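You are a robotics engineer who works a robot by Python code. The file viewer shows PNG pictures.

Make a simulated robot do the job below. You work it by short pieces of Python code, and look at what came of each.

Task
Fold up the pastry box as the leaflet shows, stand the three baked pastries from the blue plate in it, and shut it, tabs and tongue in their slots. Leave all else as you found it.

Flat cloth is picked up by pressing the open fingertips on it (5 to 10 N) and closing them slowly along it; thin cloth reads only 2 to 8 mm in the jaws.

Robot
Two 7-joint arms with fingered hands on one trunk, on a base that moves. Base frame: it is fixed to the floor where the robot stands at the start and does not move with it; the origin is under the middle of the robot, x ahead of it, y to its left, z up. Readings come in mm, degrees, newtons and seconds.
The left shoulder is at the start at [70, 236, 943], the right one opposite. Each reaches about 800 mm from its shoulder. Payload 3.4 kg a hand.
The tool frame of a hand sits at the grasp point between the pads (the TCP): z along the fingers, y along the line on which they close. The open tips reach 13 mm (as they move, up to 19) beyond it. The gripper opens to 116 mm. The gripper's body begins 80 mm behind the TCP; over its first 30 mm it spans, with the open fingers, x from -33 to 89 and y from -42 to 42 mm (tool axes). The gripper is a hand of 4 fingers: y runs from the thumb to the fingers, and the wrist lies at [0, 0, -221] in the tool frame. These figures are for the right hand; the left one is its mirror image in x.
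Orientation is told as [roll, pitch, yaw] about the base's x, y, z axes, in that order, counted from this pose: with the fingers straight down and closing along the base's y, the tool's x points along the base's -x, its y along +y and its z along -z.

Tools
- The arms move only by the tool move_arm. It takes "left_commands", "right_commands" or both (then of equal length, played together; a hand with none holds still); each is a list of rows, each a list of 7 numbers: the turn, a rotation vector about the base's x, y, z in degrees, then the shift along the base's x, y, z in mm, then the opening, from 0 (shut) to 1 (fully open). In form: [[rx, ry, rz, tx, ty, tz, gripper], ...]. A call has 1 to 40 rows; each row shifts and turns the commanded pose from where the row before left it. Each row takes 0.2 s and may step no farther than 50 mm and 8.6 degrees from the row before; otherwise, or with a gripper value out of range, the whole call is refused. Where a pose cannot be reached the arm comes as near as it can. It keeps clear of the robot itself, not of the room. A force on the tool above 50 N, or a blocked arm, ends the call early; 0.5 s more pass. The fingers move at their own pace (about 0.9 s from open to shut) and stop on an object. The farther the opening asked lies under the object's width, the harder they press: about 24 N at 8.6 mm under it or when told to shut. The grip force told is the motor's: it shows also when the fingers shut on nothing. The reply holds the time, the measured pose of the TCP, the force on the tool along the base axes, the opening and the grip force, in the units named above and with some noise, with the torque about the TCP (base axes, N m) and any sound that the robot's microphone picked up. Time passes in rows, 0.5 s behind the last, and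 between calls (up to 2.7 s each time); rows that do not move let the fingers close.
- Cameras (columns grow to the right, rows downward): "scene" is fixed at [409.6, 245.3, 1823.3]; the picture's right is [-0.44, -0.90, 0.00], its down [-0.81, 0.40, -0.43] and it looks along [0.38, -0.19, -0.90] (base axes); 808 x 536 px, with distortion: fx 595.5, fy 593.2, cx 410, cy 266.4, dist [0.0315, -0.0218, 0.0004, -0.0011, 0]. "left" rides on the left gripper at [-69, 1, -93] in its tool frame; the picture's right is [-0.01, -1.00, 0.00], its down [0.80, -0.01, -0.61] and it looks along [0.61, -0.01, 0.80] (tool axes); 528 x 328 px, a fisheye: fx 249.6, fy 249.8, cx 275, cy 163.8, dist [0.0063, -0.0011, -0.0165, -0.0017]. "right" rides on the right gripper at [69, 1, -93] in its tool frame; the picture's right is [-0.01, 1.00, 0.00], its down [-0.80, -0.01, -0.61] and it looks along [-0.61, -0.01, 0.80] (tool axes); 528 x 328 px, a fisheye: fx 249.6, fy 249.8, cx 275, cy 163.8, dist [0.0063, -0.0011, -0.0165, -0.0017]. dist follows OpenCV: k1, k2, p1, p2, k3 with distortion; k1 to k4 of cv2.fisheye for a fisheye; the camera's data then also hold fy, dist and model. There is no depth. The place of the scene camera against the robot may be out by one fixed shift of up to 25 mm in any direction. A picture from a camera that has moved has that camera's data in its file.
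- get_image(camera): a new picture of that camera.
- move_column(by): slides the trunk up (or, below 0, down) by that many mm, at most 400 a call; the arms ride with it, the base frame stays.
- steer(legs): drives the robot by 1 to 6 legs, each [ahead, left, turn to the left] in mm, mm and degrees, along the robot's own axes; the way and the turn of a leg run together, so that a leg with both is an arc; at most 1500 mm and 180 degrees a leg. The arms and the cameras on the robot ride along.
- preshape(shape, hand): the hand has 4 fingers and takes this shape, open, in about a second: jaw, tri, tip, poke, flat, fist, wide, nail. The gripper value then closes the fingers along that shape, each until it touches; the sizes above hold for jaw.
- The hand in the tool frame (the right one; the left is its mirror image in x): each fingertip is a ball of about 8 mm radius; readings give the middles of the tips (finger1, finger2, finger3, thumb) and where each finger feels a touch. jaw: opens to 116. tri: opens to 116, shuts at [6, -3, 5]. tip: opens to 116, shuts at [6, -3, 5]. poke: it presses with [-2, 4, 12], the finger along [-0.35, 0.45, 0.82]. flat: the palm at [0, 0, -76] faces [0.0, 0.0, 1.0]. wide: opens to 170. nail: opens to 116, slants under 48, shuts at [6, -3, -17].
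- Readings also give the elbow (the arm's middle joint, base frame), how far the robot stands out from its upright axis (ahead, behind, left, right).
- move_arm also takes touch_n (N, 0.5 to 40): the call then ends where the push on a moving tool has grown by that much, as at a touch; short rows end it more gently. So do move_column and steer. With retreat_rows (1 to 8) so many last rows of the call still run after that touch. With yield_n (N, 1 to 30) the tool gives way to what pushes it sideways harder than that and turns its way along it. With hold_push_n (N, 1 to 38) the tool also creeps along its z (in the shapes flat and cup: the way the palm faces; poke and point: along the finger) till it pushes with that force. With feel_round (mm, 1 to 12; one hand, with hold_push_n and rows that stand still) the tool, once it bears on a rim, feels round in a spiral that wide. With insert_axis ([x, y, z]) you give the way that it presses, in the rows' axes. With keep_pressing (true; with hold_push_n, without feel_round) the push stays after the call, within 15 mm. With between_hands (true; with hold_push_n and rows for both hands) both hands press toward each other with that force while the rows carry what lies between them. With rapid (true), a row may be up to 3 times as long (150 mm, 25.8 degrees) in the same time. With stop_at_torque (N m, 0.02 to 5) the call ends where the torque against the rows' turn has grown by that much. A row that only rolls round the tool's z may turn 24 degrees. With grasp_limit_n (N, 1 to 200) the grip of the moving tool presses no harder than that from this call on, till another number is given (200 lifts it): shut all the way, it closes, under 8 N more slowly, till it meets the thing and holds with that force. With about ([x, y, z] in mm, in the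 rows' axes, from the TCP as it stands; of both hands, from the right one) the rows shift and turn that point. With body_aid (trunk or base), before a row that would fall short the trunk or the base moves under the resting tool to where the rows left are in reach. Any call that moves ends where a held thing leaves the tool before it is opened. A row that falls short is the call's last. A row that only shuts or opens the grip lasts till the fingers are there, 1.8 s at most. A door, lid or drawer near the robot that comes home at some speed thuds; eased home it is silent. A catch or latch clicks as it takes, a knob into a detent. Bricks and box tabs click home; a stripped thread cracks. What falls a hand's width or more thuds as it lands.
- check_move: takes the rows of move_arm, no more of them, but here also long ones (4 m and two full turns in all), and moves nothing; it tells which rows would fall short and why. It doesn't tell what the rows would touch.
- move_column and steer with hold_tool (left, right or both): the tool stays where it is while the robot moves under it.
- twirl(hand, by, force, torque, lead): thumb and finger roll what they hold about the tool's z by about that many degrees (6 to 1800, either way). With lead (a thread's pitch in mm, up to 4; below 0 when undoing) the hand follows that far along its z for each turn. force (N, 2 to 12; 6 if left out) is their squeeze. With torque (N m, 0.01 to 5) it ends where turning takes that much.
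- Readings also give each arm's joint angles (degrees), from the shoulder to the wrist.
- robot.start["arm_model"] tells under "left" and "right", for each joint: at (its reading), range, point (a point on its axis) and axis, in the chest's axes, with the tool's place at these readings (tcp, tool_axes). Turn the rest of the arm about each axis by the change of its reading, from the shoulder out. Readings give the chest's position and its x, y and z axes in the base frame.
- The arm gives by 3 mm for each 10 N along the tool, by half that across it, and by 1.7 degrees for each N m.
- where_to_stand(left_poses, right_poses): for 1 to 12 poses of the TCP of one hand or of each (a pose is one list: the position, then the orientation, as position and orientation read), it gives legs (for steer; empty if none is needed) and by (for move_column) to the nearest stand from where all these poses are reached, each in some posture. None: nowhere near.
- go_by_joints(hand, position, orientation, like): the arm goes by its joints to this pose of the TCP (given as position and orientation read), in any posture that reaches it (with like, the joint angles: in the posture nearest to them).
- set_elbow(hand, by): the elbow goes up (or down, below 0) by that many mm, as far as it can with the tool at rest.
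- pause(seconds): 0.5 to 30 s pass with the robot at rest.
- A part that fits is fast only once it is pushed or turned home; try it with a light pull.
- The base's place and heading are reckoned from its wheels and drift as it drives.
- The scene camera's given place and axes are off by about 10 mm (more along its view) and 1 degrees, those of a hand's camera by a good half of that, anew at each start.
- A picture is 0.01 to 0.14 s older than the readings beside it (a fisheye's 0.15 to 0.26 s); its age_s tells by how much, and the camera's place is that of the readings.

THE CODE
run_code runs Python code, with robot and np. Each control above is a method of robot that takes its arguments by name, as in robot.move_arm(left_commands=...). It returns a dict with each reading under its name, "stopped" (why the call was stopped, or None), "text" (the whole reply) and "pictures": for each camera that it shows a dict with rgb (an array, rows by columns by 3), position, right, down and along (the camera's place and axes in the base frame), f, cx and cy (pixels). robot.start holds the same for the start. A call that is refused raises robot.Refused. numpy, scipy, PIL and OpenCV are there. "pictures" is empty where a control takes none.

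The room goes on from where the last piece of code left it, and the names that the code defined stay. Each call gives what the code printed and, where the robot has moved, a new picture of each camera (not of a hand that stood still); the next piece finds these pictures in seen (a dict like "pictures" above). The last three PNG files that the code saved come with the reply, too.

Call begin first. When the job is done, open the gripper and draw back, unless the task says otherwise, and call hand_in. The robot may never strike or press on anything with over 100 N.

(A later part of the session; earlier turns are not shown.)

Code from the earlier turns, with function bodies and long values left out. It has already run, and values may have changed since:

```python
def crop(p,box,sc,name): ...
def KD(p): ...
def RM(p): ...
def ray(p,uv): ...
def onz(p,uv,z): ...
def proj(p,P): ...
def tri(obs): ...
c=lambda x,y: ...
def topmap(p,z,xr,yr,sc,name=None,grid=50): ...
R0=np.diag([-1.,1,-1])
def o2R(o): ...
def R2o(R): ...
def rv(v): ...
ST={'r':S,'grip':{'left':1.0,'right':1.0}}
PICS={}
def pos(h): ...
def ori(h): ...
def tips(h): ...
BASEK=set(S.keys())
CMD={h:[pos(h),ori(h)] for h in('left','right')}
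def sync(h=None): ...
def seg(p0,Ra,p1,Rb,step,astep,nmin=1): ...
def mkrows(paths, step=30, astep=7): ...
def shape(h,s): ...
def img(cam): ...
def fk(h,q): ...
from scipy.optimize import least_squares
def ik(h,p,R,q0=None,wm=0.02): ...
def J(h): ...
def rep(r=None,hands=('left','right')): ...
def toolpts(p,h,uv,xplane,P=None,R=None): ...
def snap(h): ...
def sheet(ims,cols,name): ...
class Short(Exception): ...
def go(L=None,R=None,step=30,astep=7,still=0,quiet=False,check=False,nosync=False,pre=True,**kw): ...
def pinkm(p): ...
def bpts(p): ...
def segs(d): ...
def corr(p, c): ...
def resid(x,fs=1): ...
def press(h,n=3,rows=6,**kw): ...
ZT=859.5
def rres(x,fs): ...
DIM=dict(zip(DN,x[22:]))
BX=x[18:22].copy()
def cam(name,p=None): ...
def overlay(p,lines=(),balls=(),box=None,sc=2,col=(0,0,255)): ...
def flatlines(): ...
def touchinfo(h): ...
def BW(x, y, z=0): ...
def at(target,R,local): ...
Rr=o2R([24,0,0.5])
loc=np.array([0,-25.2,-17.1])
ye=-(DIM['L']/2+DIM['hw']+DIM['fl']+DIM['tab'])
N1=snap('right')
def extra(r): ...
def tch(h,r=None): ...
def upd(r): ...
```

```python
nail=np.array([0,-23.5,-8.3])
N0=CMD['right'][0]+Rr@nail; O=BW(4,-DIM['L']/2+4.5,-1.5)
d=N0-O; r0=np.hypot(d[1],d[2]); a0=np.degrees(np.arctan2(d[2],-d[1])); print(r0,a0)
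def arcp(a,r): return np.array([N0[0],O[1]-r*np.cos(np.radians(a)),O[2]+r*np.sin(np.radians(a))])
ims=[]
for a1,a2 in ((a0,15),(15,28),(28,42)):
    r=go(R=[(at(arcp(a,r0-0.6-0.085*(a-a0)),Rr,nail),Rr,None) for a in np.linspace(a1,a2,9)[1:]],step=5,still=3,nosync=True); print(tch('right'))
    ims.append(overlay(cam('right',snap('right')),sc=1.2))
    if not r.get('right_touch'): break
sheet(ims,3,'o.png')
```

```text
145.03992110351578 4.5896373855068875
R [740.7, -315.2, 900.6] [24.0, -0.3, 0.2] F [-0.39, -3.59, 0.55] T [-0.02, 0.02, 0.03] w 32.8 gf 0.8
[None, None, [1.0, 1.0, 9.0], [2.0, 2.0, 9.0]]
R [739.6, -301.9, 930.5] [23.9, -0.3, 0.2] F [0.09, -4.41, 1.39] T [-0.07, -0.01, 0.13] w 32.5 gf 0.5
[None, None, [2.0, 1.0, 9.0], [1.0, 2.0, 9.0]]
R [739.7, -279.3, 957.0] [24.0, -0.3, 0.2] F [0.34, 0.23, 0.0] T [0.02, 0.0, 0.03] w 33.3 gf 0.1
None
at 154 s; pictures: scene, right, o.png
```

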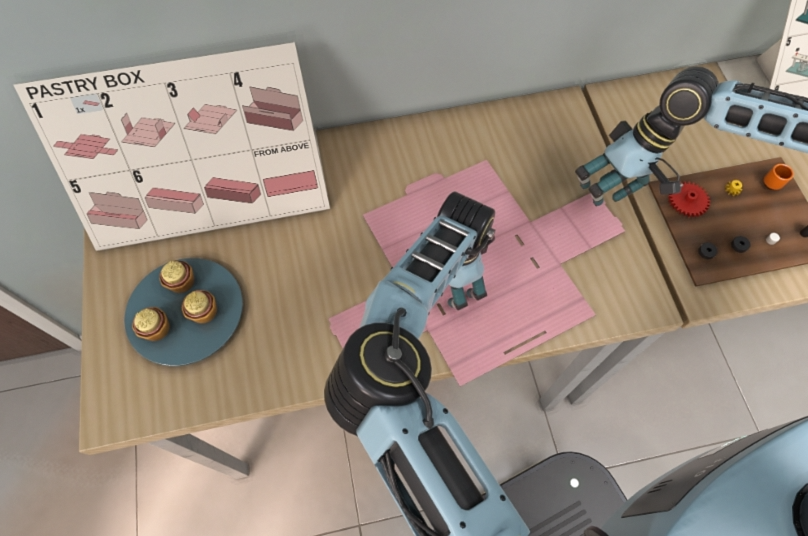

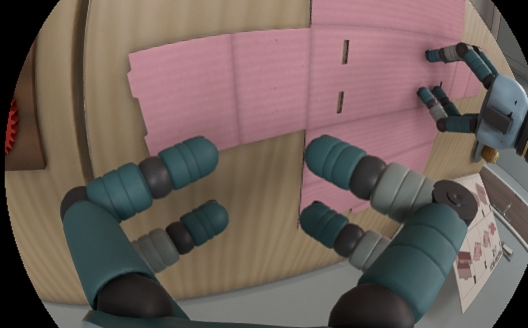

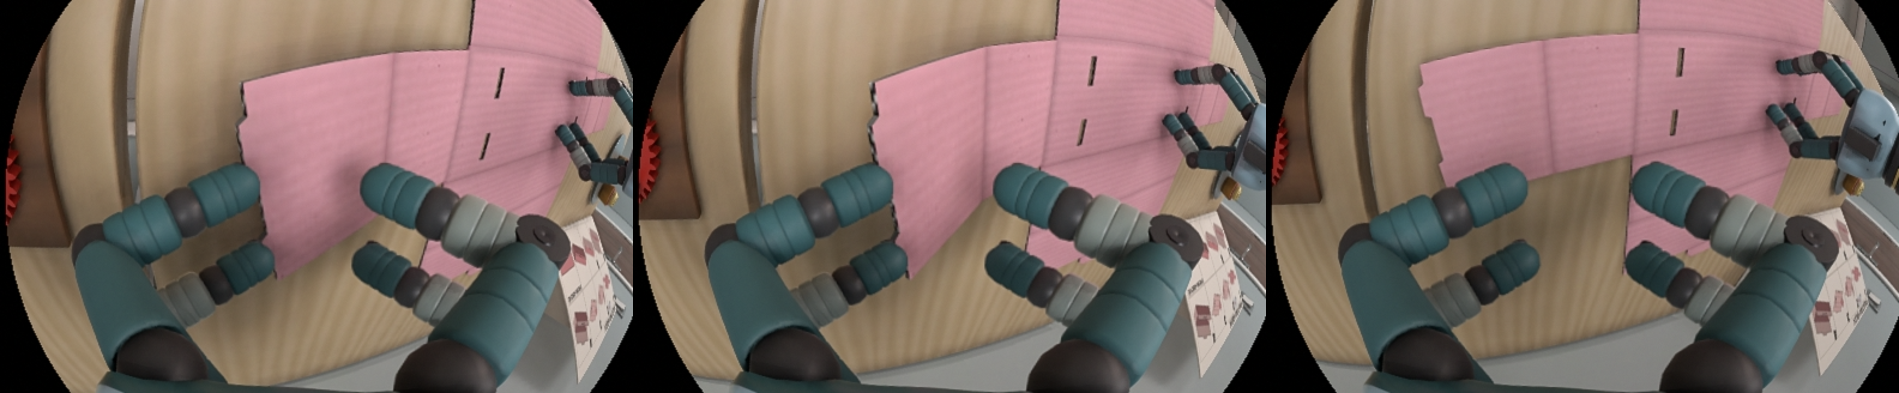

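```python
TH=3.3
BS=dict(x=BX[0],y=BX[1]+4.5,yaw=BX[2],z=862.7,R1=0,R2=0,L1=0,L2=0,F1=0,F2=0,B1=0,B2=0,B3=0)
def bw(s,P): return np.array(P,float)@rv([0,0,s['yaw']]).T+np.array([s['x'],s['y'],s['z']])
LEN={'R':[DIM['hw'],DIM['fl']],'L':[DIM['hw'],DIM['fl']],'F':[DIM['hf'],DIM['lip']],'B':[DIM['hb'],DIM['lid'],DIM['tl']]}
OUT={'R':np.array([0,-1.,0]),'L':np.array([0,1.,0]),'F':np.array([-1.,0,0]),'B':np.array([1.,0,0])}
def pp(s,side,k,d,t,n=0):
    # point on panel k (1..) of side, d along the panel from its crease, t along the crease (box x for R/L, box y for F/B), n along inner normal
    o=OUT[side]; P=o*(DIM['L'] if side in'RL' else DIM['W'])/2; a=0; Z=np.array([0,0,1.])
    for i in range(k):
        a+=np.radians(s[side+str(i+1)]); u=o*np.cos(a)+Z*np.sin(a); P=P+u*(d if i==k-1 else LEN[side][i])
    P=P+(np.array([t,0,0]) if side in'RL' else np.array([0,t,0]))+n*(-o*np.sin(a)+Z*np.cos(a))
    return bw(s,P)
def boxlines(s,sides='RLFB'):
    Ls=[]
    def poly(P,close=True):
        for i in range(len(P)-(0 if close else 1)): Ls.append((P[i],P[(i+1)%len(P)]))
    L,W=DIM['L']/2,DIM['W']/2
    poly(bw(s,[[-W,-L,0],[W,-L,0],[W,L,0],[-W,L,0]]))
    for a in(1,-1):
        for b in(1,-1): poly(bw(s,[[a*DIM['sx']+i*DIM['sl']/2,b*DIM['sy']+j*DIM['sw']/2,0] for i,j in((-1,-1),(1,-1),(1,1),(-1,1))]))
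    for sd in sides:
        w=DIM['ww']/2 if sd in'RL' else L
        for k in(1,2): poly([pp(s,sd,k,0,-w),pp(s,sd,k,LEN[sd][k-1],-w),pp(s,sd,k,LEN[sd][k-1],w),pp(s,sd,k,0,w)],False)
        if sd in'RL':
            for b in(1,-1): poly([pp(s,sd,2,DIM['fl']+i*DIM['tab'],b*j) for i,j in((0,15),(1,16),(1,36),(0,37))],False)
        if sd=='F': poly([pp(s,'F',2,DIM['lsx']+i*DIM['lsw']/2,j*DIM['lsl']/2) for i,j in((-1,-1),(1,-1),(1,1),(-1,1))])
        if sd=='B': poly([pp(s,'B',3,i,j) for i,j in((0,-40),(11,-40),(18.8,-32),(18.8,32),(11,40),(0,40))],False)
    return Ls
def fitbox(s,keys,obs,pr=True):
    # obs: (cam, uv, fn(s)->point)
    def f(v):
        q=dict(s,**dict(zip(keys,v))); return np.concatenate([proj(p,fn(q))[0]-np.array(uv) for p,uv,fn in obs])
    r=least_squares(f,[s[k] for k in keys]); q=dict(s,**dict(zip(keys,map(float,r.x))))
    if pr: print({k:round(q[k],1) for k in keys},'res',np.round(r.fun,1))
    return q
def fitsil(s,keys,cams,sides='RLFB',fs=(3,1.2),pr=True,prior=None):
    B=[bpts(p) for p in cams]; v0=np.array([s[k] for k in keys],float)
    def f(v,c):
        q=dict(s,**dict(zip(keys,v))); Ls=np.array(boxlines(q,sides)); P=np.stack([Ls[:,0]+(Ls[:,1]-Ls[:,0])*t for t in np.linspace(0,1,7)],1); out=[]
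        for p,b in zip(cams,B):
            if not len(b): continue
            U=proj(p,P.reshape(-1,3)).reshape(len(Ls),7,2); a=U[:,:-1].reshape(-1,2); w=U[:,1:].reshape(-1,2)-a
            tt=np.clip(((b[:,None]-a)*w).sum(2)/((w*w).sum(1)+1e-9),0,1); df=b[:,None]-a-tt[...,None]*w; ds=np.linalg.norm(df,axis=2); k=ds.argmin(1); i=np.arange(len(b))
            e=ds[i,k]*np.sign(w[k,0]*df[i,k,1]-w[k,1]*df[i,k,0]+1e-9); out.append(np.sign(e)*c*np.sqrt(np.log1p((e/c)**2)))
        return np.r_[np.concatenate(out),(v-v0)*0.05]
    v=v0
    for c in fs: r=least_squares(f,v,args=(c,),max_nfev=20); v=r.x
    q=dict(s,**dict(zip(keys,map(float,v))))
    if pr: print({k:round(q[k],1) for k in keys},'med',round(float(np.median(abs(r.fun))),2))
    return q
def mkcam(h,P,o,ref):
    q=dict(ref); R=o2R(o); Rt=ref['R'].T@RM(ref); q['position']=np.array(P)+R@(ref['R'].T@(np.array(ref['position'])-ref['tcp'])); q['right'],q['down'],q['along']=(R@Rt).T; return cam(h,q)
now=snap('right')
BS=fitsil(BS,['x','y','yaw','R1','R2'],[cam('right',now),cam('scene')])
w=DIM['ww']/2
for P,o,ob in (([740.7,-315.2,900.6],[24,-.3,.2],[(245,82),(392,52),(277,278)]),([739.6,-301.9,930.5],[23.9,-.3,.2],[(875-633,82),(985-633,46),(908-633,278)])):
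    c_=mkcam('right',P,o,now); ob=np.array(ob)/1.2-.5
    fitbox(dict(BS,R1=15,R2=5),['R1','R2'],[(c_,ob[0],lambda s:pp(s,'R',2,DIM['fl'],-w)),(c_,ob[1],lambda s:pp(s,'R',2,0,-w)),(c_,ob[2],lambda s:pp(s,'R',2,DIM['fl'],w))])
overlay(cam('right',now),boxlines(BS),sc=2).save('o.png')
```

```text
{'x': 734.8, 'y': -67.3, 'yaw': 0.5, 'R1': 0.5, 'R2': 2.0} med 0.36
{'R1': 8.7, 'R2': 9.9} res [-0.8 -1.3  0.4 -0.9  1.7 -0.2]
{'R1': 17.1, 'R2': 18.4} res [-1.3  1.3 -0.8  0.8  1.4  0.3]
at 155 s; pictures: scene, o.png
```

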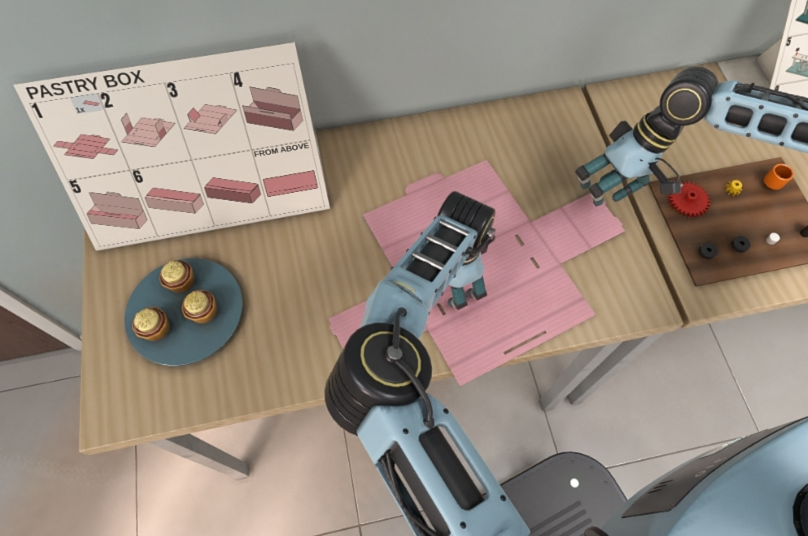

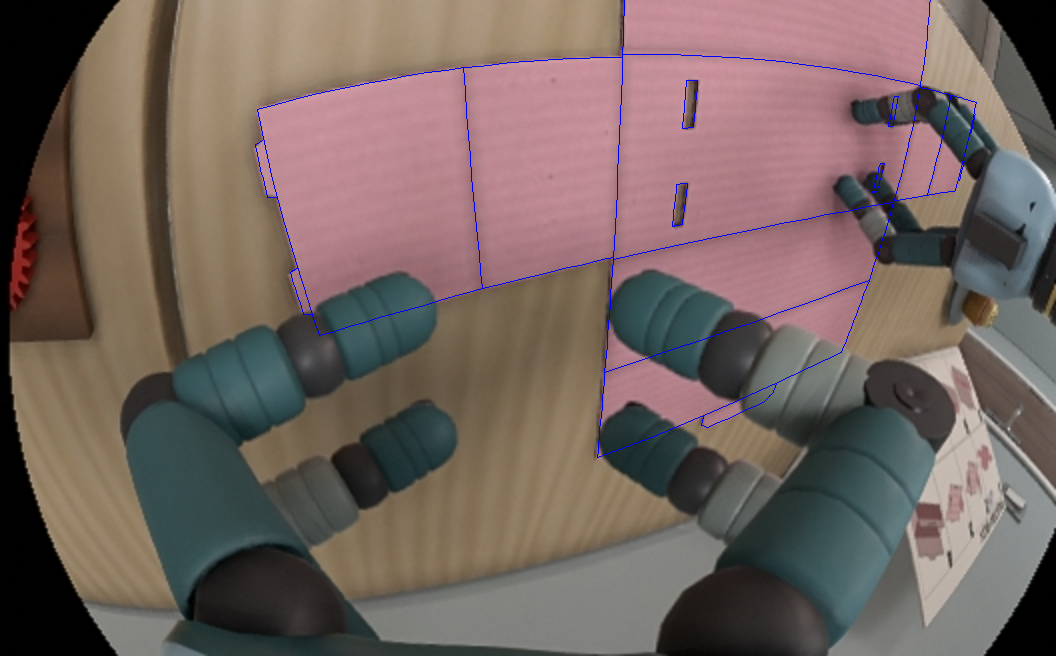

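```python
press('left',16,8,keep_pressing=True)
def Fm(h):
    r=ST['last']; return np.array(r.get(h+'_mean force',r[h+'_ft_force']),float)
E=pp(BS,'R',2,DIM['fl']+DIM['tab'],0); E[2]=ZT
go(R=(at(E+[0,-16,45],Rr,loc),Rr,None),quiet=True)
go(R=(at(E+[0,-16,10],Rr,loc),Rr,None),step=8,still=2); print(tips('right')[2:]-E)
go(R=(at(E+[0,-8,9.7],Rr,loc),Rr,None),step=3,still=2); print(tips('right')[2:]-E,tch('right'))
for i in range(6):
    r=go(R=(CMD['right'][0]+[0,1.2,0],None,None),step=1.5,still=3,nosync=True); print(tips('right')[2:].mean(0)-E,tch('right'))
    if -Fm('right')[1]>4: break
```

```text
L [734.5, -10.4, 876.2] [0.2, 0.1, 90.4] F [-1.78, 0.59, 14.45] T [0.09, 0.16, 0.02] w 35.0 gf 0.1
R [736.7, -328.9, 864.2] [24.1, -0.2, 0.3] F [0.24, -0.27, -0.57] T [0.0, 0.04, 0.01] w 33.8 gf 0.1
[[ 18.07 -14.13  10.07]
 [-19.63 -14.95  10.1 ]]
R [737.3, -322.9, 865.3] [24.0, -0.1, 0.3] F [-0.06, -0.16, 0.01] T [-0.01, 0.0, 0.0] w 33.8 gf 0.0
[[ 18.68  -8.12  11.19]
 [-19.02  -8.94  11.29]] None
R [739.1, -321.9, 865.2] [24.0, -0.1, 0.3] F [-0.06, -1.04, 0.01] T [0.0, -0.03, 0.03] w 36.3 gf 0.1
[ 2.13 -6.77 10.55] [None, None, None, [0.0, 2.0, 7.0]]
R [737.3, -319.3, 863.5] [24.0, -0.1, 0.3] F [0.01, -1.48, 0.42] T [0.01, 0.02, 0.04] w 34.3 gf 0.1
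[-0.27 -4.24  8.99] [None, None, None, [0.0, 1.0, 7.0]]
R [737.3, -319.0, 863.3] [24.0, -0.1, 0.4] F [-0.21, -2.93, 0.36] T [-0.01, 0.0, 0.07] w 34.7 gf 0.0
[-0.22 -3.94  8.79] [None, None, None, [0.0, 1.0, 7.0]]
R [737.3, -319.0, 863.7] [24.0, -0.1, 0.4] F [-0.35, -3.34, 0.89] T [-0.04, 0.02, 0.06] w 35.4 gf 0.0
[-0.22 -3.94  9.19] [None, None, None, [1.0, 0.0, 8.0]]
R [738.0, -318.9, 864.2] [23.9, -0.1, 0.2] F [-0.09, -6.12, 0.45] T [-0.01, 0.01, 0.07] w 35.3 gf 0.1
[ 0.38 -4.8   9.96] [None, None, [-2.0, 1.0, 9.0], [1.0, 2.0, 10.0]]
at 167 s; pictures: scene, right
```

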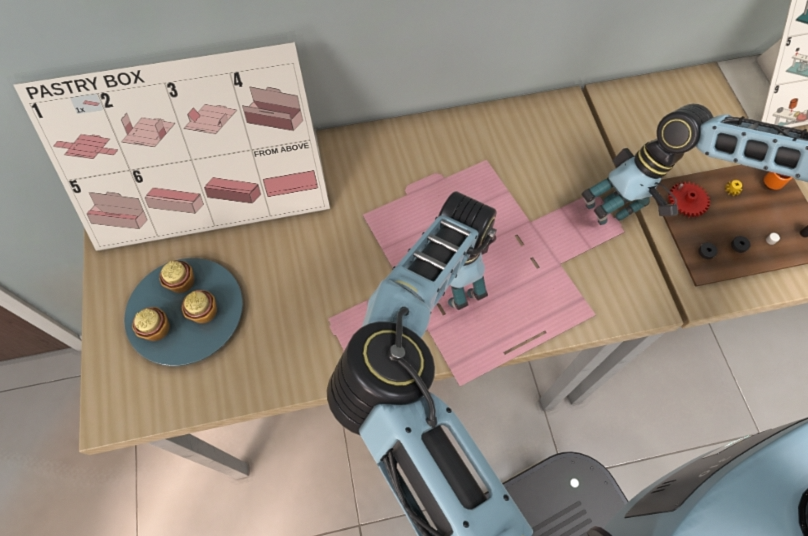

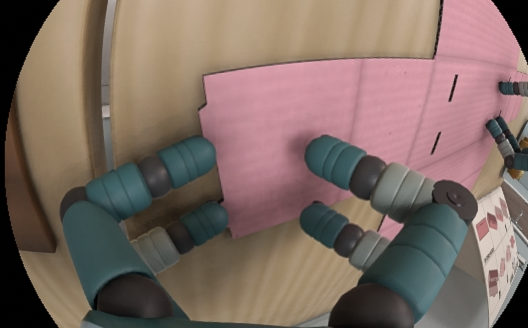

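```python
def lift_arc(h,R,local,piv,o,a_to,Ft=7,da=6,stiff=2.5,R_fn=None,log=True):
    Z=np.array([0,0,1.]); N=CMD[h][0]+CMD[h][1]@local; d=N-piv; lat=d-o*(d@o)-Z*d[2]
    r=np.hypot(d@o,d[2]); a=np.degrees(np.arctan2(d[2],d@o)); miss=0
    while a<a_to-0.1:
        a2=min(a+da,a_to); path=[]
        for aa in np.linspace(a,a2,4)[1:]:
            RR=R if R_fn is None else R_fn(aa)
            path.append((at(piv+lat+r*(o*np.cos(np.radians(aa))+Z*np.sin(np.radians(aa))),RR,local),RR,None))
        res=go(**{h[0].upper():path},step=6,still=3,nosync=True,quiet=True); a=a2
        u=o*np.cos(np.radians(a))+Z*np.sin(np.radians(a)); n=-o*np.sin(np.radians(a))+Z*np.cos(np.radians(a)); F=Fm(h); fa=F@u; fn=-F@n
        if log: print(f'a {a:.0f} r {r:.1f} Fa {fa:.1f} Fn {fn:.1f}',tch(h),res[h+'_grip_width'])
        if np.linalg.norm(F)<0.7 and not res.get(h+'_touch'): print('lost'); return False
        r+=np.clip((fa-Ft)/stiff*0.7,-1.5,2.5)
    return True
piv=pp(BS,'R',2,0,0)+[0,0.5,-1.5]
ok=lift_arc('right',Rr,nail,piv,np.array([0,-1.,0]),75)
now=snap('right'); overlay(cam('right',now),boxlines(dict(BS,R1=0,R2=75)),sc=2).save('o.png')
```

```text
! off right [ 0.6 -3.6  0.2] 0.3
a 6 r 75.1 Fa 7.8 Fn 0.7 [None, None, [-1.0, 0.0, 10.0], [2.0, 1.0, 10.0]] 34.4
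  ! off right [ 1.4 -3.5 -0.2] 0.3
a 12 r 75.3 Fa 7.3 Fn 1.0 [None, None, [-1.0, 1.0, 9.0], [2.0, 1.0, 9.0]] 34.3
  ! off right [ 1.3 -4.8  0.5] 0.3
a 18 r 75.4 Fa 9.1 Fn 1.4 [None, None, [-2.0, 1.0, 9.0], [2.0, 1.0, 9.0]] 33.8
  ! off right [ 0.8 -3.  -0.2] 0.4
a 24 r 76.0 Fa 8.4 Fn 1.3 [None, None, None, [2.0, 0.0, 11.0]] 35.5
  ! off right [ 1.6 -3.3  1.6] 0.4
a 30 r 76.4 Fa 8.8 Fn 2.0 [None, None, None, [1.0, 2.0, 10.0]] 33.2
  ! off right [-0.  -3.4  2.2] 0.3
a 36 r 76.9 Fa 7.2 Fn 1.9 [None, None, None, [1.0, 1.0, 9.0]] 33.8
a 42 r 77.0 Fa 4.6 Fn 1.7 [None, None, None, [1.0, 1.0, 9.0]] 33.8
a 48 r 76.3 Fa 4.3 Fn 1.6 [None, None, None, [2.0, 2.0, 9.0]] 33.8
a 54 r 75.6 Fa 5.9 Fn 1.4 [None, None, None, [2.0, 1.0, 9.0]] 34.2
  ! off right [-0.4 -2.8  3.1] 0.2
a 60 r 75.3 Fa 4.3 Fn 1.5 [None, None, None, [2.0, 1.0, 9.0]] 34.3
  ! off right [ 1.4 -2.7  3.1] 0.4
a 66 r 74.5 Fa 6.2 Fn 1.4 [None, None, [-3.0, 2.0, 9.0], [2.0, 1.0, 9.0]] 33.4
  ! off right [ 1.  -1.4  3.6] 0.4
a 72 r 74.3 Fa 7.0 Fn 1.4 [None, None, None, [0.0, 1.0, 10.0]] 34.5
  ! off right [ 1.1 -1.   3.3] 0.3
a 75 r 74.3 Fa 7.0 Fn 1.2 [None, None, None, [1.0, 1.0, 9.0]] 34.4
at 188 s; pictures: scene, right, o.png
```

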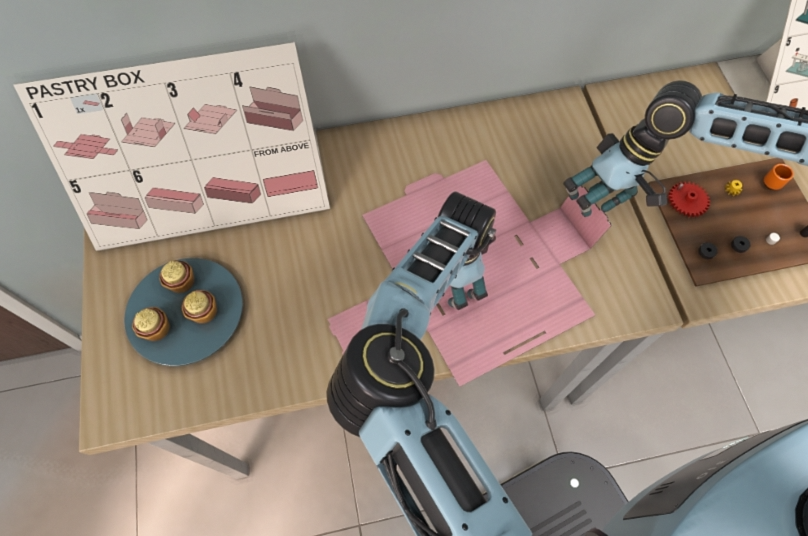

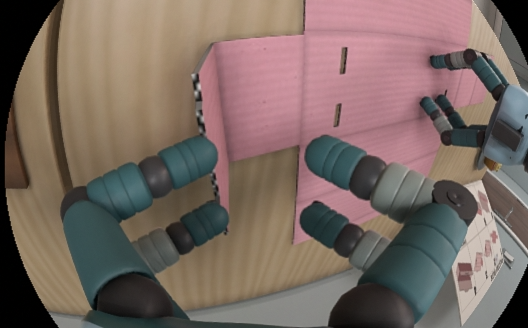

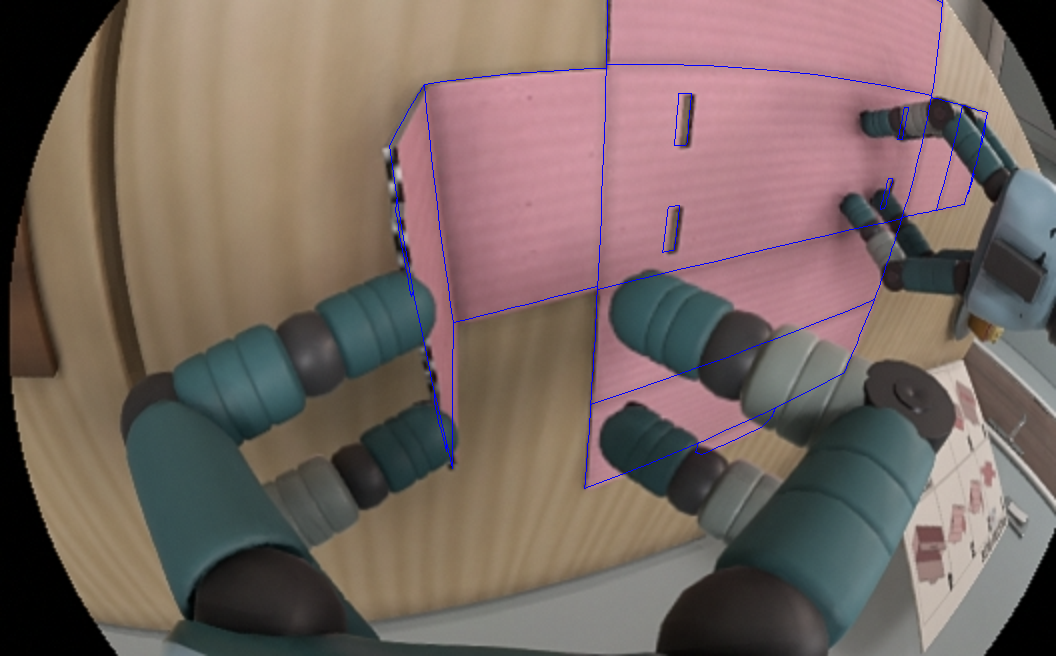

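```python
def arcpose(piv,o,a,r): return piv+r*(o*np.cos(np.radians(a))+np.array([0,0,1.])*np.sin(np.radians(a)))
oR=np.array([0,-1.,0]); oL=-oR
pv=piv.copy(); pv[0]=(CMD['right'][0]+Rr@nail)[0]
go(R=[(at(arcpose(pv,oR,a,r_),Rr,nail),Rr,None) for a,r_ in((70,74.6),(65,75),(60,76),(56,78),(55,84),(55,100))],step=4,nosync=True)
now=snap('right'); sc_=img('scene')
BS=fitsil(dict(BS,R2=52),['x','y','yaw','R1','R2'],[cam('right',now),cam('scene',sc_)])
overlay(cam('right',now),boxlines(BS),sc=2).save('o.png')
```

```text
R [737.1, -299.9, 945.2] [23.9, -0.3, 0.3] F [-0.1, 0.6, -0.2] T [0.01, -0.02, 0.0] w 34.6 gf 0.1
{'x': 735.3, 'y': -66.5, 'yaw': 0.8, 'R1': -0.3, 'R2': 51.1} med 0.46
at 192 s; pictures: scene, right, o.png
```

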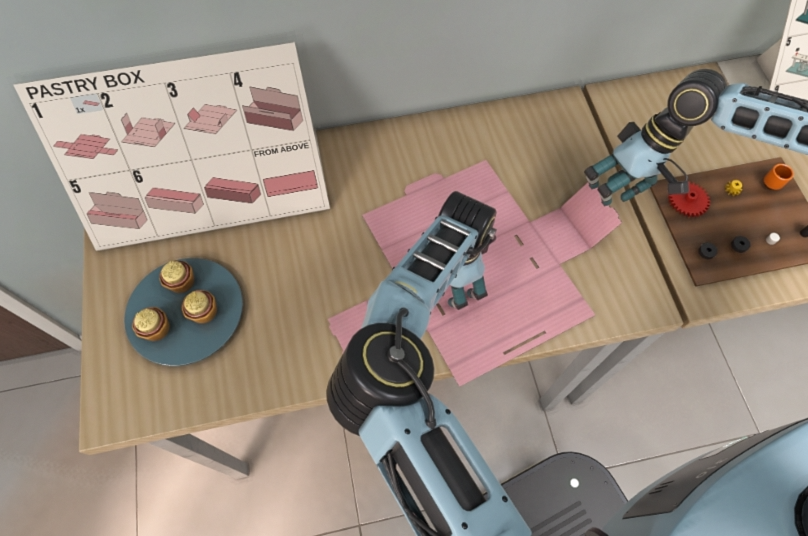

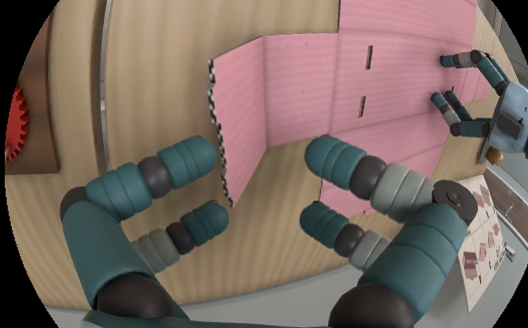

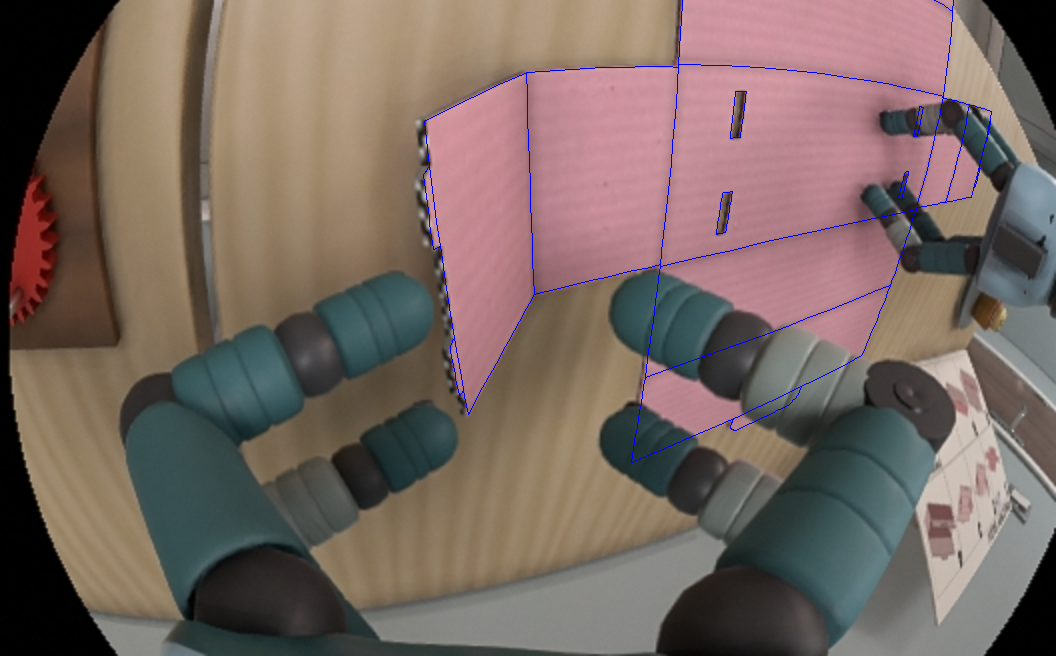

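```python
def hold(h,P,R,g,n,up=25):
    # press the tips on P (base frame, a point on the card)
    tp=np.array([[a,b*(g*116/2+8),5] for a in(19,-19) for b in(1,-1)])@R.T; k=tp[:,2]<tp[:,2].min()+2; c=tp[k].mean(0)
    T=np.array(P)+[0,0,9.2+2]-c
    go(**{h[0].upper():(T+[0,0,up],R,g)},quiet=True); go(**{h[0].upper():(T,R,g)},step=8,quiet=True)
    return press(h,n,12,keep_pressing=True)
def rise(h,dz=25,g=None): return go(**{h[0].upper():(pos(h)+[0,0,dz],None,g)},step=12,quiet=True)
rise('left'); hold('left',bw(BS,[0,108,0]),o2R([0,0,90.8]),0.08,18)
rise('right',45); shape('right','jaw')
def Rpsi(side,psi,s,flip=False):
    # hand leaning in the y-z plane; psi = elevation of the wrist seen from the tips, from the outward horizontal
    roll=(90-psi)*(1 if side=='R' else -1)
    return rv([0,0,s['yaw']])@rv([roll,0,0])@rv([0,0,180 if flip else 0])@R0
def forkpose(side,s,a,b,sc,psi,w,flip=False):
    q=dict(s,**{side+'1':a,side+'2':b}); c=pp(q,side,2,sc,0,-(TH+8)); R=Rpsi(side,psi,s,flip)
    sg=(-1 if side=='R' else 1)*(-1 if flip else 1)
    return (at(c,R,[0,sg*(w/2+8),5]),R,w/116)
P0=forkpose('R',BS,0,44,52,52,30)
back=P0[0]-P0[1][:,2]*50
go(R=(back,P0[1],P0[2]),still=2)
go(R=P0,step=10,still=2)
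now=snap('right'); overlay(cam('right',now),boxlines(BS),sc=2).save('o.png'); print(J('right'),tch('right'))
pathR=[forkpose('R',BS,a,51+min(a,20)*0.5,52-10*a/125,52+28*min(a/70,1),30+15*min(a/70,1)) for a in np.arange(0,126,5)]
go(R=pathR,check=True);
```

```text
! off left [ 0.2  0.9 -7.9] 0.3
L [733.6, 41.0, 876.1] [-0.3, 0.0, 90.6] F [-0.98, 2.08, 16.94] T [0.07, 0.06, -0.03] w 7.9 gf 0.0
right jaw [[18.8, 65.4, 4.3], [-19.5, 64.6, 5.3], [-19.6, -64.6, 4.9], [19.3, -62.9, 5.0]] 113.1
R [738.5, -327.5, 945.7] [38.1, -0.3, 0.5] F [0.15, -0.4, -0.09] T [-0.01, -0.03, -0.03] w 31.0 gf 0.4
R [739.0, -296.3, 911.3] [38.1, -0.3, 0.5] F [-0.03, 0.43, -0.01] T [-0.03, 0.0, 0.01] w 28.9 gf 0.1
[73.6, 53.9, -92.3, 73.1, 125.3, -63.9, -86.1] None
every row is in reach
right fingertips at the last pose, as now bent (base frame): [[717.0, -66.0, 933.0], [755.0, -65.0, 933.0], [755.0, -111.0, 925.0], [717.0, -111.0, 925.0]]
at 204 s; pictures: scene, right, left, o.png
```

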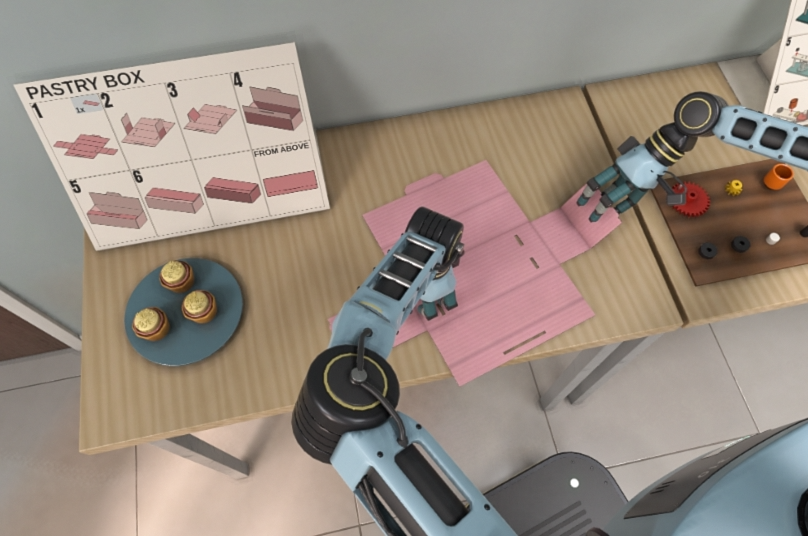

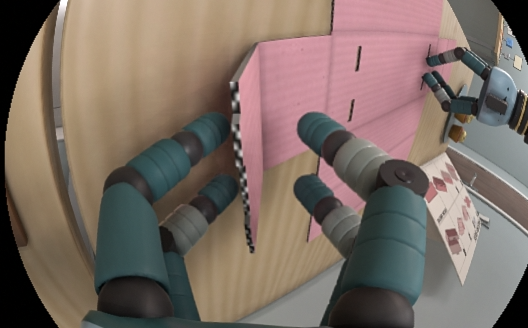

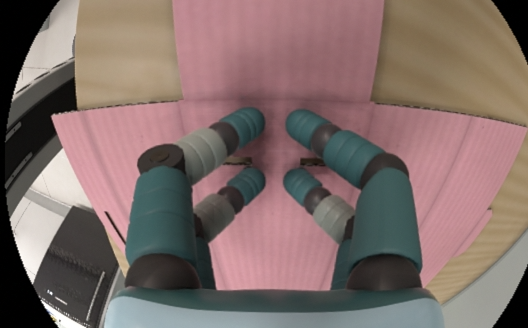

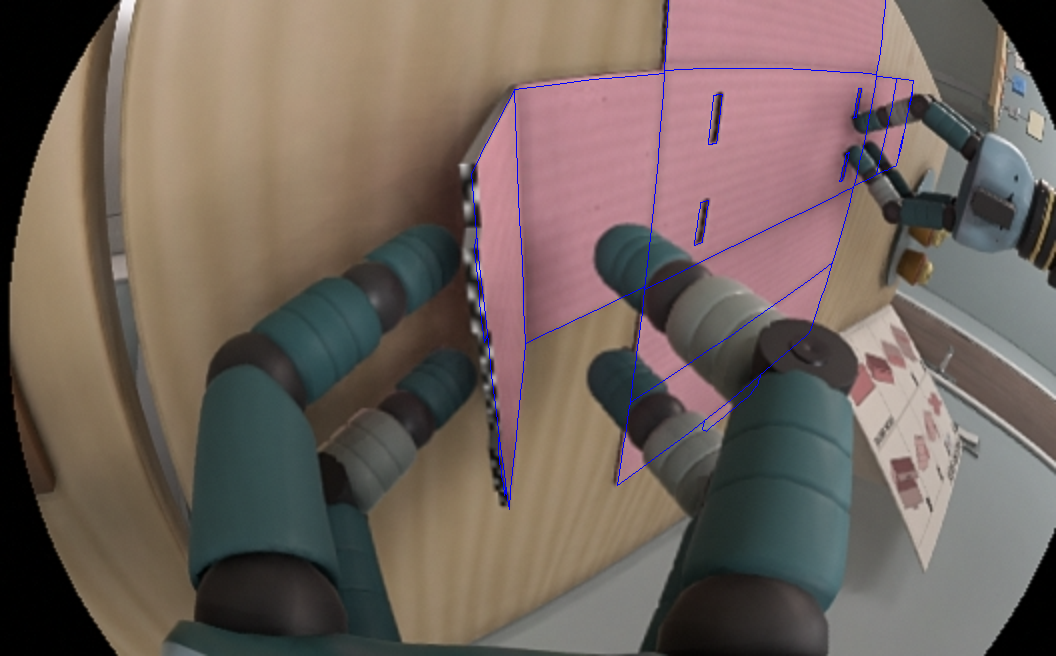

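```python
go(R=forkpose('R',BS,0,42,52,52,45),still=3,quiet=True)
def fp(a): return forkpose('R',BS,a,51+min(a,20)*0.5,52-12*a/125,52+28*min(a/70,1),45)
ims=[]
for a1,a2 in((0,45),(50,90),(95,120)):
    r=go(R=[fp(a) for a in np.arange(a1,a2+1,5)],step=8,still=3); print(tch('right'))
    now=snap('right'); ims.append(overlay(cam('right',now),boxlines(dict(BS,R1=a2,R2=61),'R'),sc=1.25))
    if np.linalg.norm(Fm('right'))>6: break
sheet(ims,3,'o.png')
```

```text
R [737.5, -218.4, 973.5] [20.0, -0.1, 0.6] F [0.18, -1.1, -0.37] T [-0.05, -0.02, 0.0] w 43.4 gf 0.1
[None, None, [0.0, 6.0, 5.0], [0.0, 4.0, 5.0]]
R [736.2, -137.1, 970.1] [10.0, 0.1, 0.8] F [0.28, -0.72, 1.08] T [-0.02, 0.02, 0.01] w 44.6 gf 0.1
[None, None, None, [-1.0, -2.0, 9.0]]
R [734.5, -96.0, 941.3] [10.0, 0.1, 0.8] F [0.08, -0.24, 1.31] T [-0.06, -0.03, 0.04] w 45.8 gf 0.0
[None, None, [0.0, -2.0, 9.0], None]
at 220 s; pictures: scene, right, o.png
```

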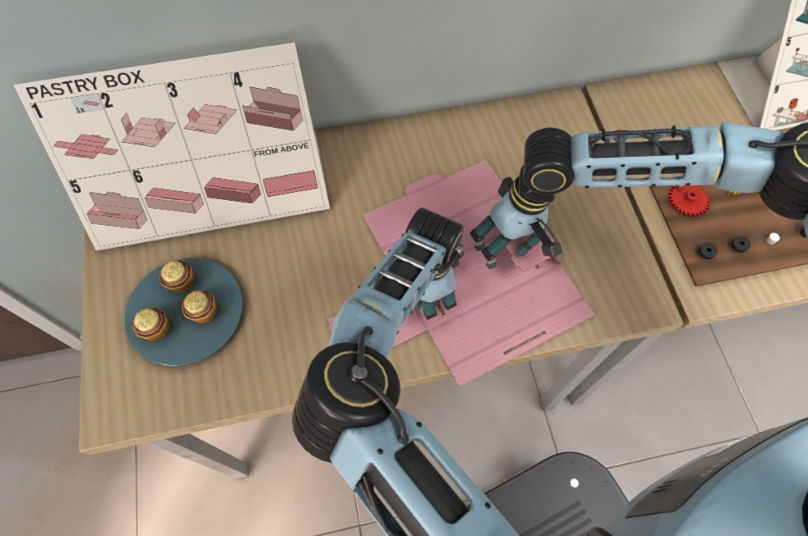

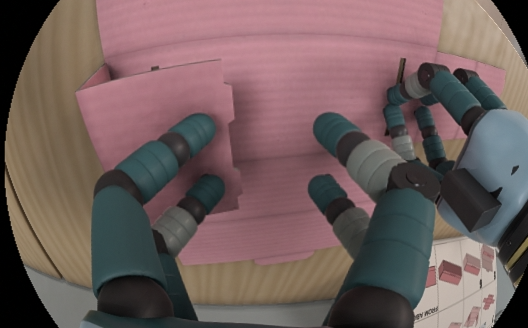

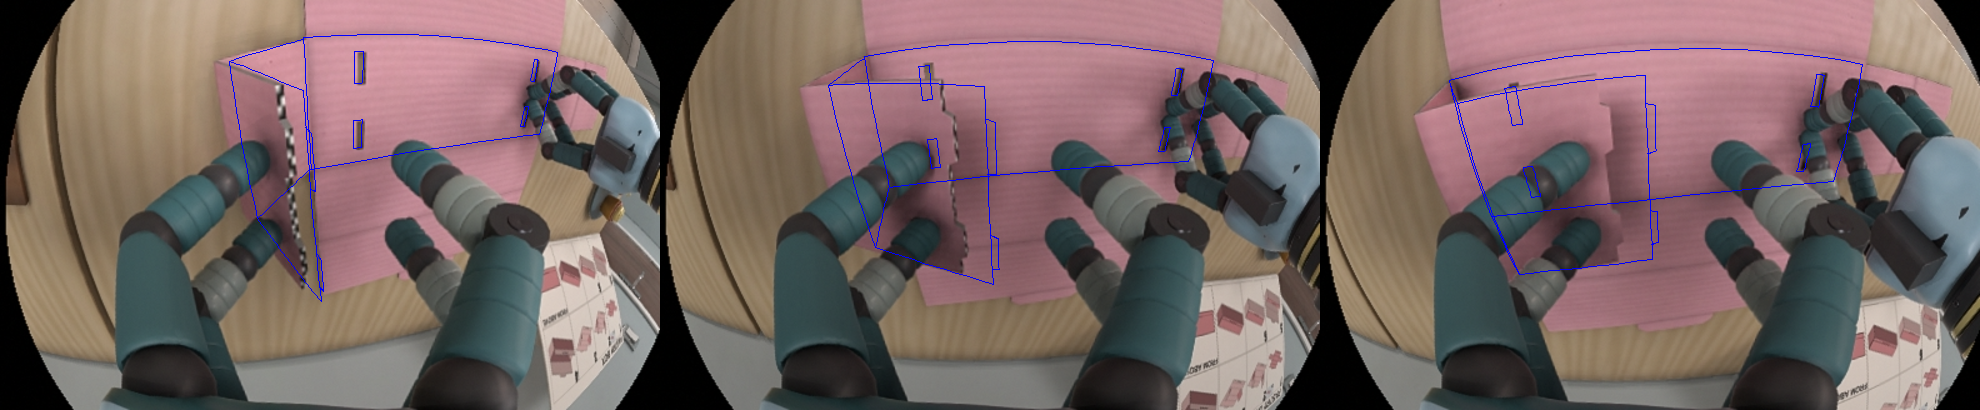

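```python
w=DIM['ww']/2
c_=cam('right')
q=fitbox(dict(BS,R1=108,R2=75),['R1','R2'],[(c_,(77.5,92),lambda s:pp(s,'R',2,0,-w,-TH)),(c_,(221,59),lambda s:pp(s,'R',2,DIM['fl'],-w,-TH)),(c_,(238,209),lambda s:pp(s,'R',2,DIM['fl'],w,-TH))])
def onpanel(s,side,k,P):
    o=pp(s,side,k,0,0); u=pp(s,side,k,1,0)-o; t=pp(s,side,k,0,1)-o; n=pp(s,side,k,0,0,1)-o; return (np.array(P)-o)@np.array([u,t,n]).T
print(onpanel(q,'R',2,tips('right')))
crop(seen['right'],(40,30,300,240),4,'r.png')
```

```text
{'R1': 104.7, 'R2': 86.4} res [-2.   4.6  1.7  2.5  1.9 -2.3]
[[111.55 -21.18 -37.52]
 [113.    18.22 -36.83]
 [ 55.12  17.73 -15.72]
 [ 54.6  -20.07 -15.38]]
at 220 s; pictures: r.png
```

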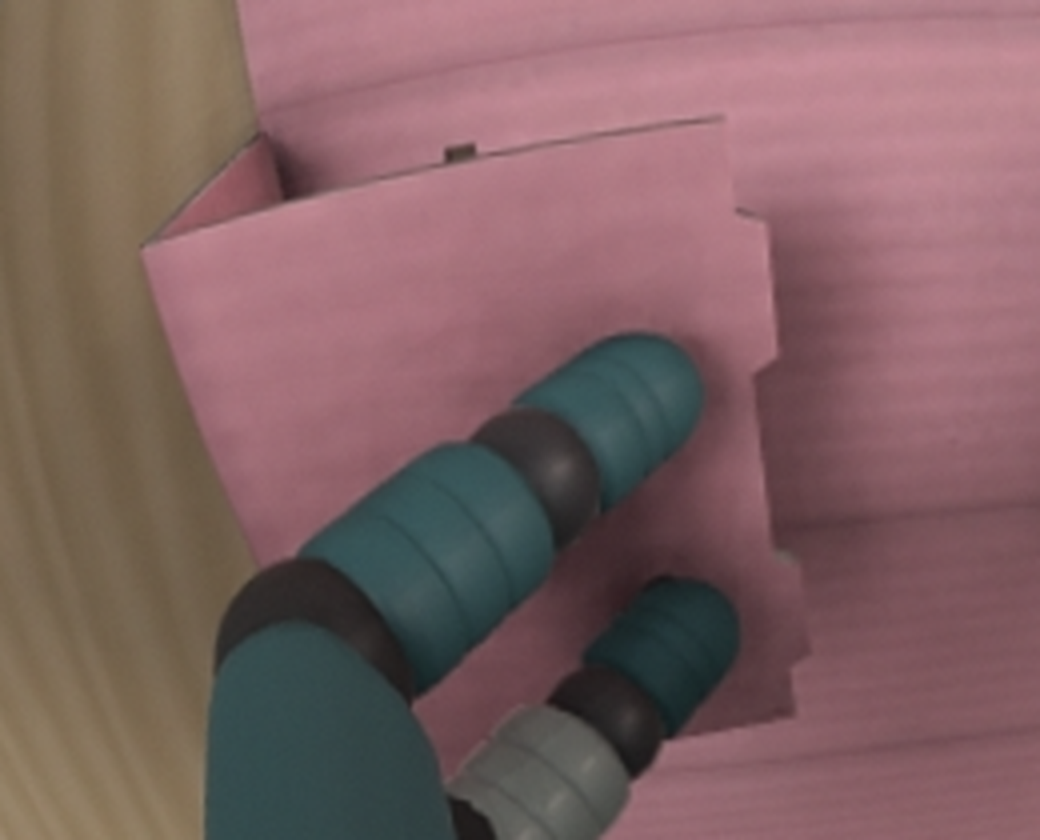

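```python
def swing(h,piv,axis,angles,local,turn=0.0):
    # carry the tool point 'local' about the axis; the hand turns by the fraction 'turn'
    P0=CMD[h][0]+CMD[h][1]@np.array(local,float); R_=CMD[h][1]; out=[]
    for a in angles:
        RR=rv(np.array(axis)*a*turn)@R_; out.append((at(piv+rv(np.array(axis)*a)@(P0-piv),RR,local),RR,None))
    return out
axR=rv([0,0,BS['yaw']])@np.array([-1.,0,0])
lo=[0,-30.5,14]
go(R=swing('right',pp(BS,'R',1,0,0),axR,[4,8,12,16],lo),step=5,still=3,nosync=True); print(tch('right'))
a=snap('right')
go(R=swing('right',pp(BS,'R',1,0,0),axR,[-10,-20,-30,-38],lo),step=8,nosync=True,quiet=True)
go(R=(pos('right')+[0,-30,45],None,None),quiet=True)
go(R=([700,-200,1020],o2R([0,0,0]),1),still=2)
now=snap('right'); sc_=img('scene')
sheet([overlay(cam('right',a),boxlines(dict(BS,R1=121,R2=80),'R'),sc=1.8),overlay(cam('right',now),boxlines(dict(BS,R1=97,R2=62),'R'),sc=1.8)],2,'o.png')
```

```text
R [734.9, -81.1, 917.9] [10.0, 0.1, 0.8] F [0.31, 0.13, 1.15] T [0.0, -0.01, 0.01] w 44.2 gf 0.0
[None, None, None, [0.0, -2.0, 8.0]]
R [701.4, -199.6, 1020.2] [0.3, 0.0, -0.3] F [-0.7, -0.64, 0.15] T [0.01, 0.02, 0.0] w 113.8 gf 0.0
at 228 s; pictures: scene, right, o.png
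```

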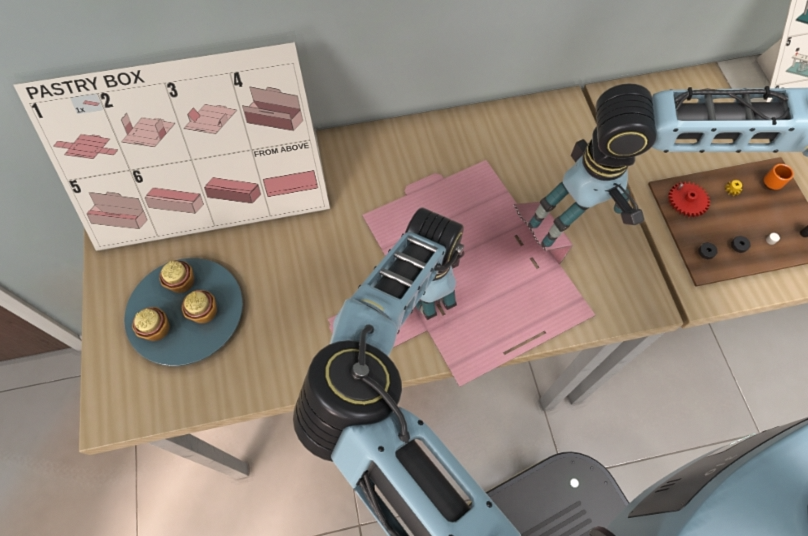

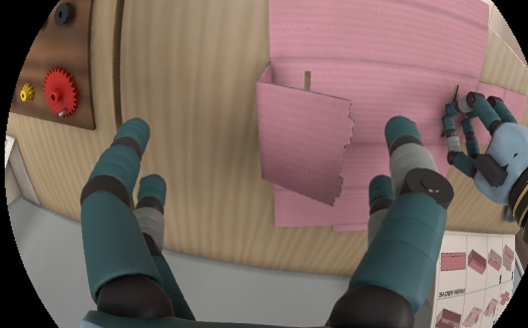

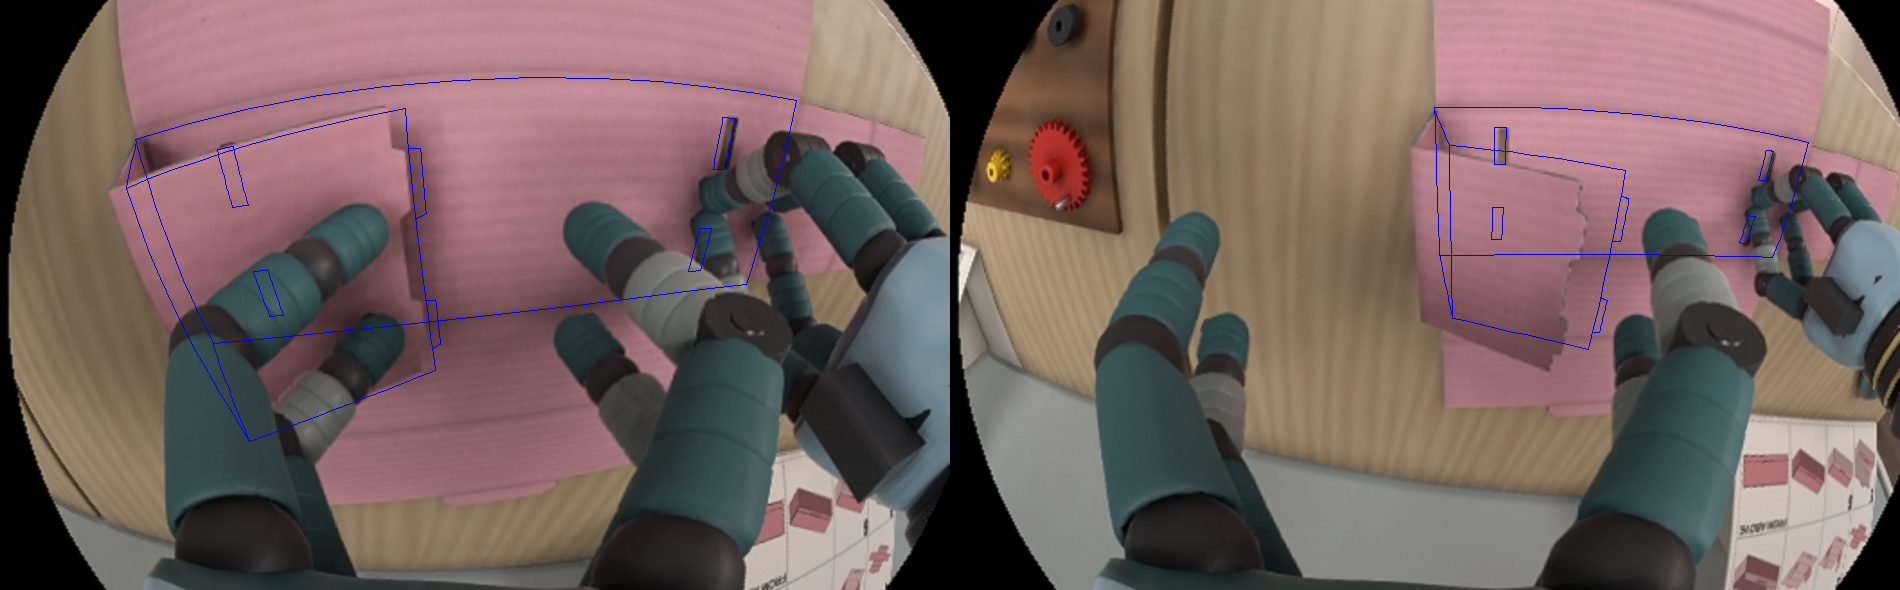

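```python
def pp(s,side,k,d,t,n=0):
    hd=s.get('hd',0); o=OUT[side]; Z=np.array([0,0,1.]); P=o*(DIM['L'] if side in'RL' else DIM['W'])/2-Z*hd; a=0
    for i in range(k):
        a+=np.radians(s[side+str(i+1)]); u=o*np.cos(a)+Z*np.sin(a); P=P+u*(d if i==k-1 else LEN[side][i])
    P=P+(np.array([t,0,0]) if side in'RL' else np.array([0,t,0]))+(n+hd)*(-o*np.sin(a)+Z*np.cos(a))
    return bw(s,P)
crop(now,(240,50,380,220),6,'r.png'); crop(a,(50,50,260,230),5,'r2.png')
```

```text
at 228 s; pictures: r.png, r2.png
```

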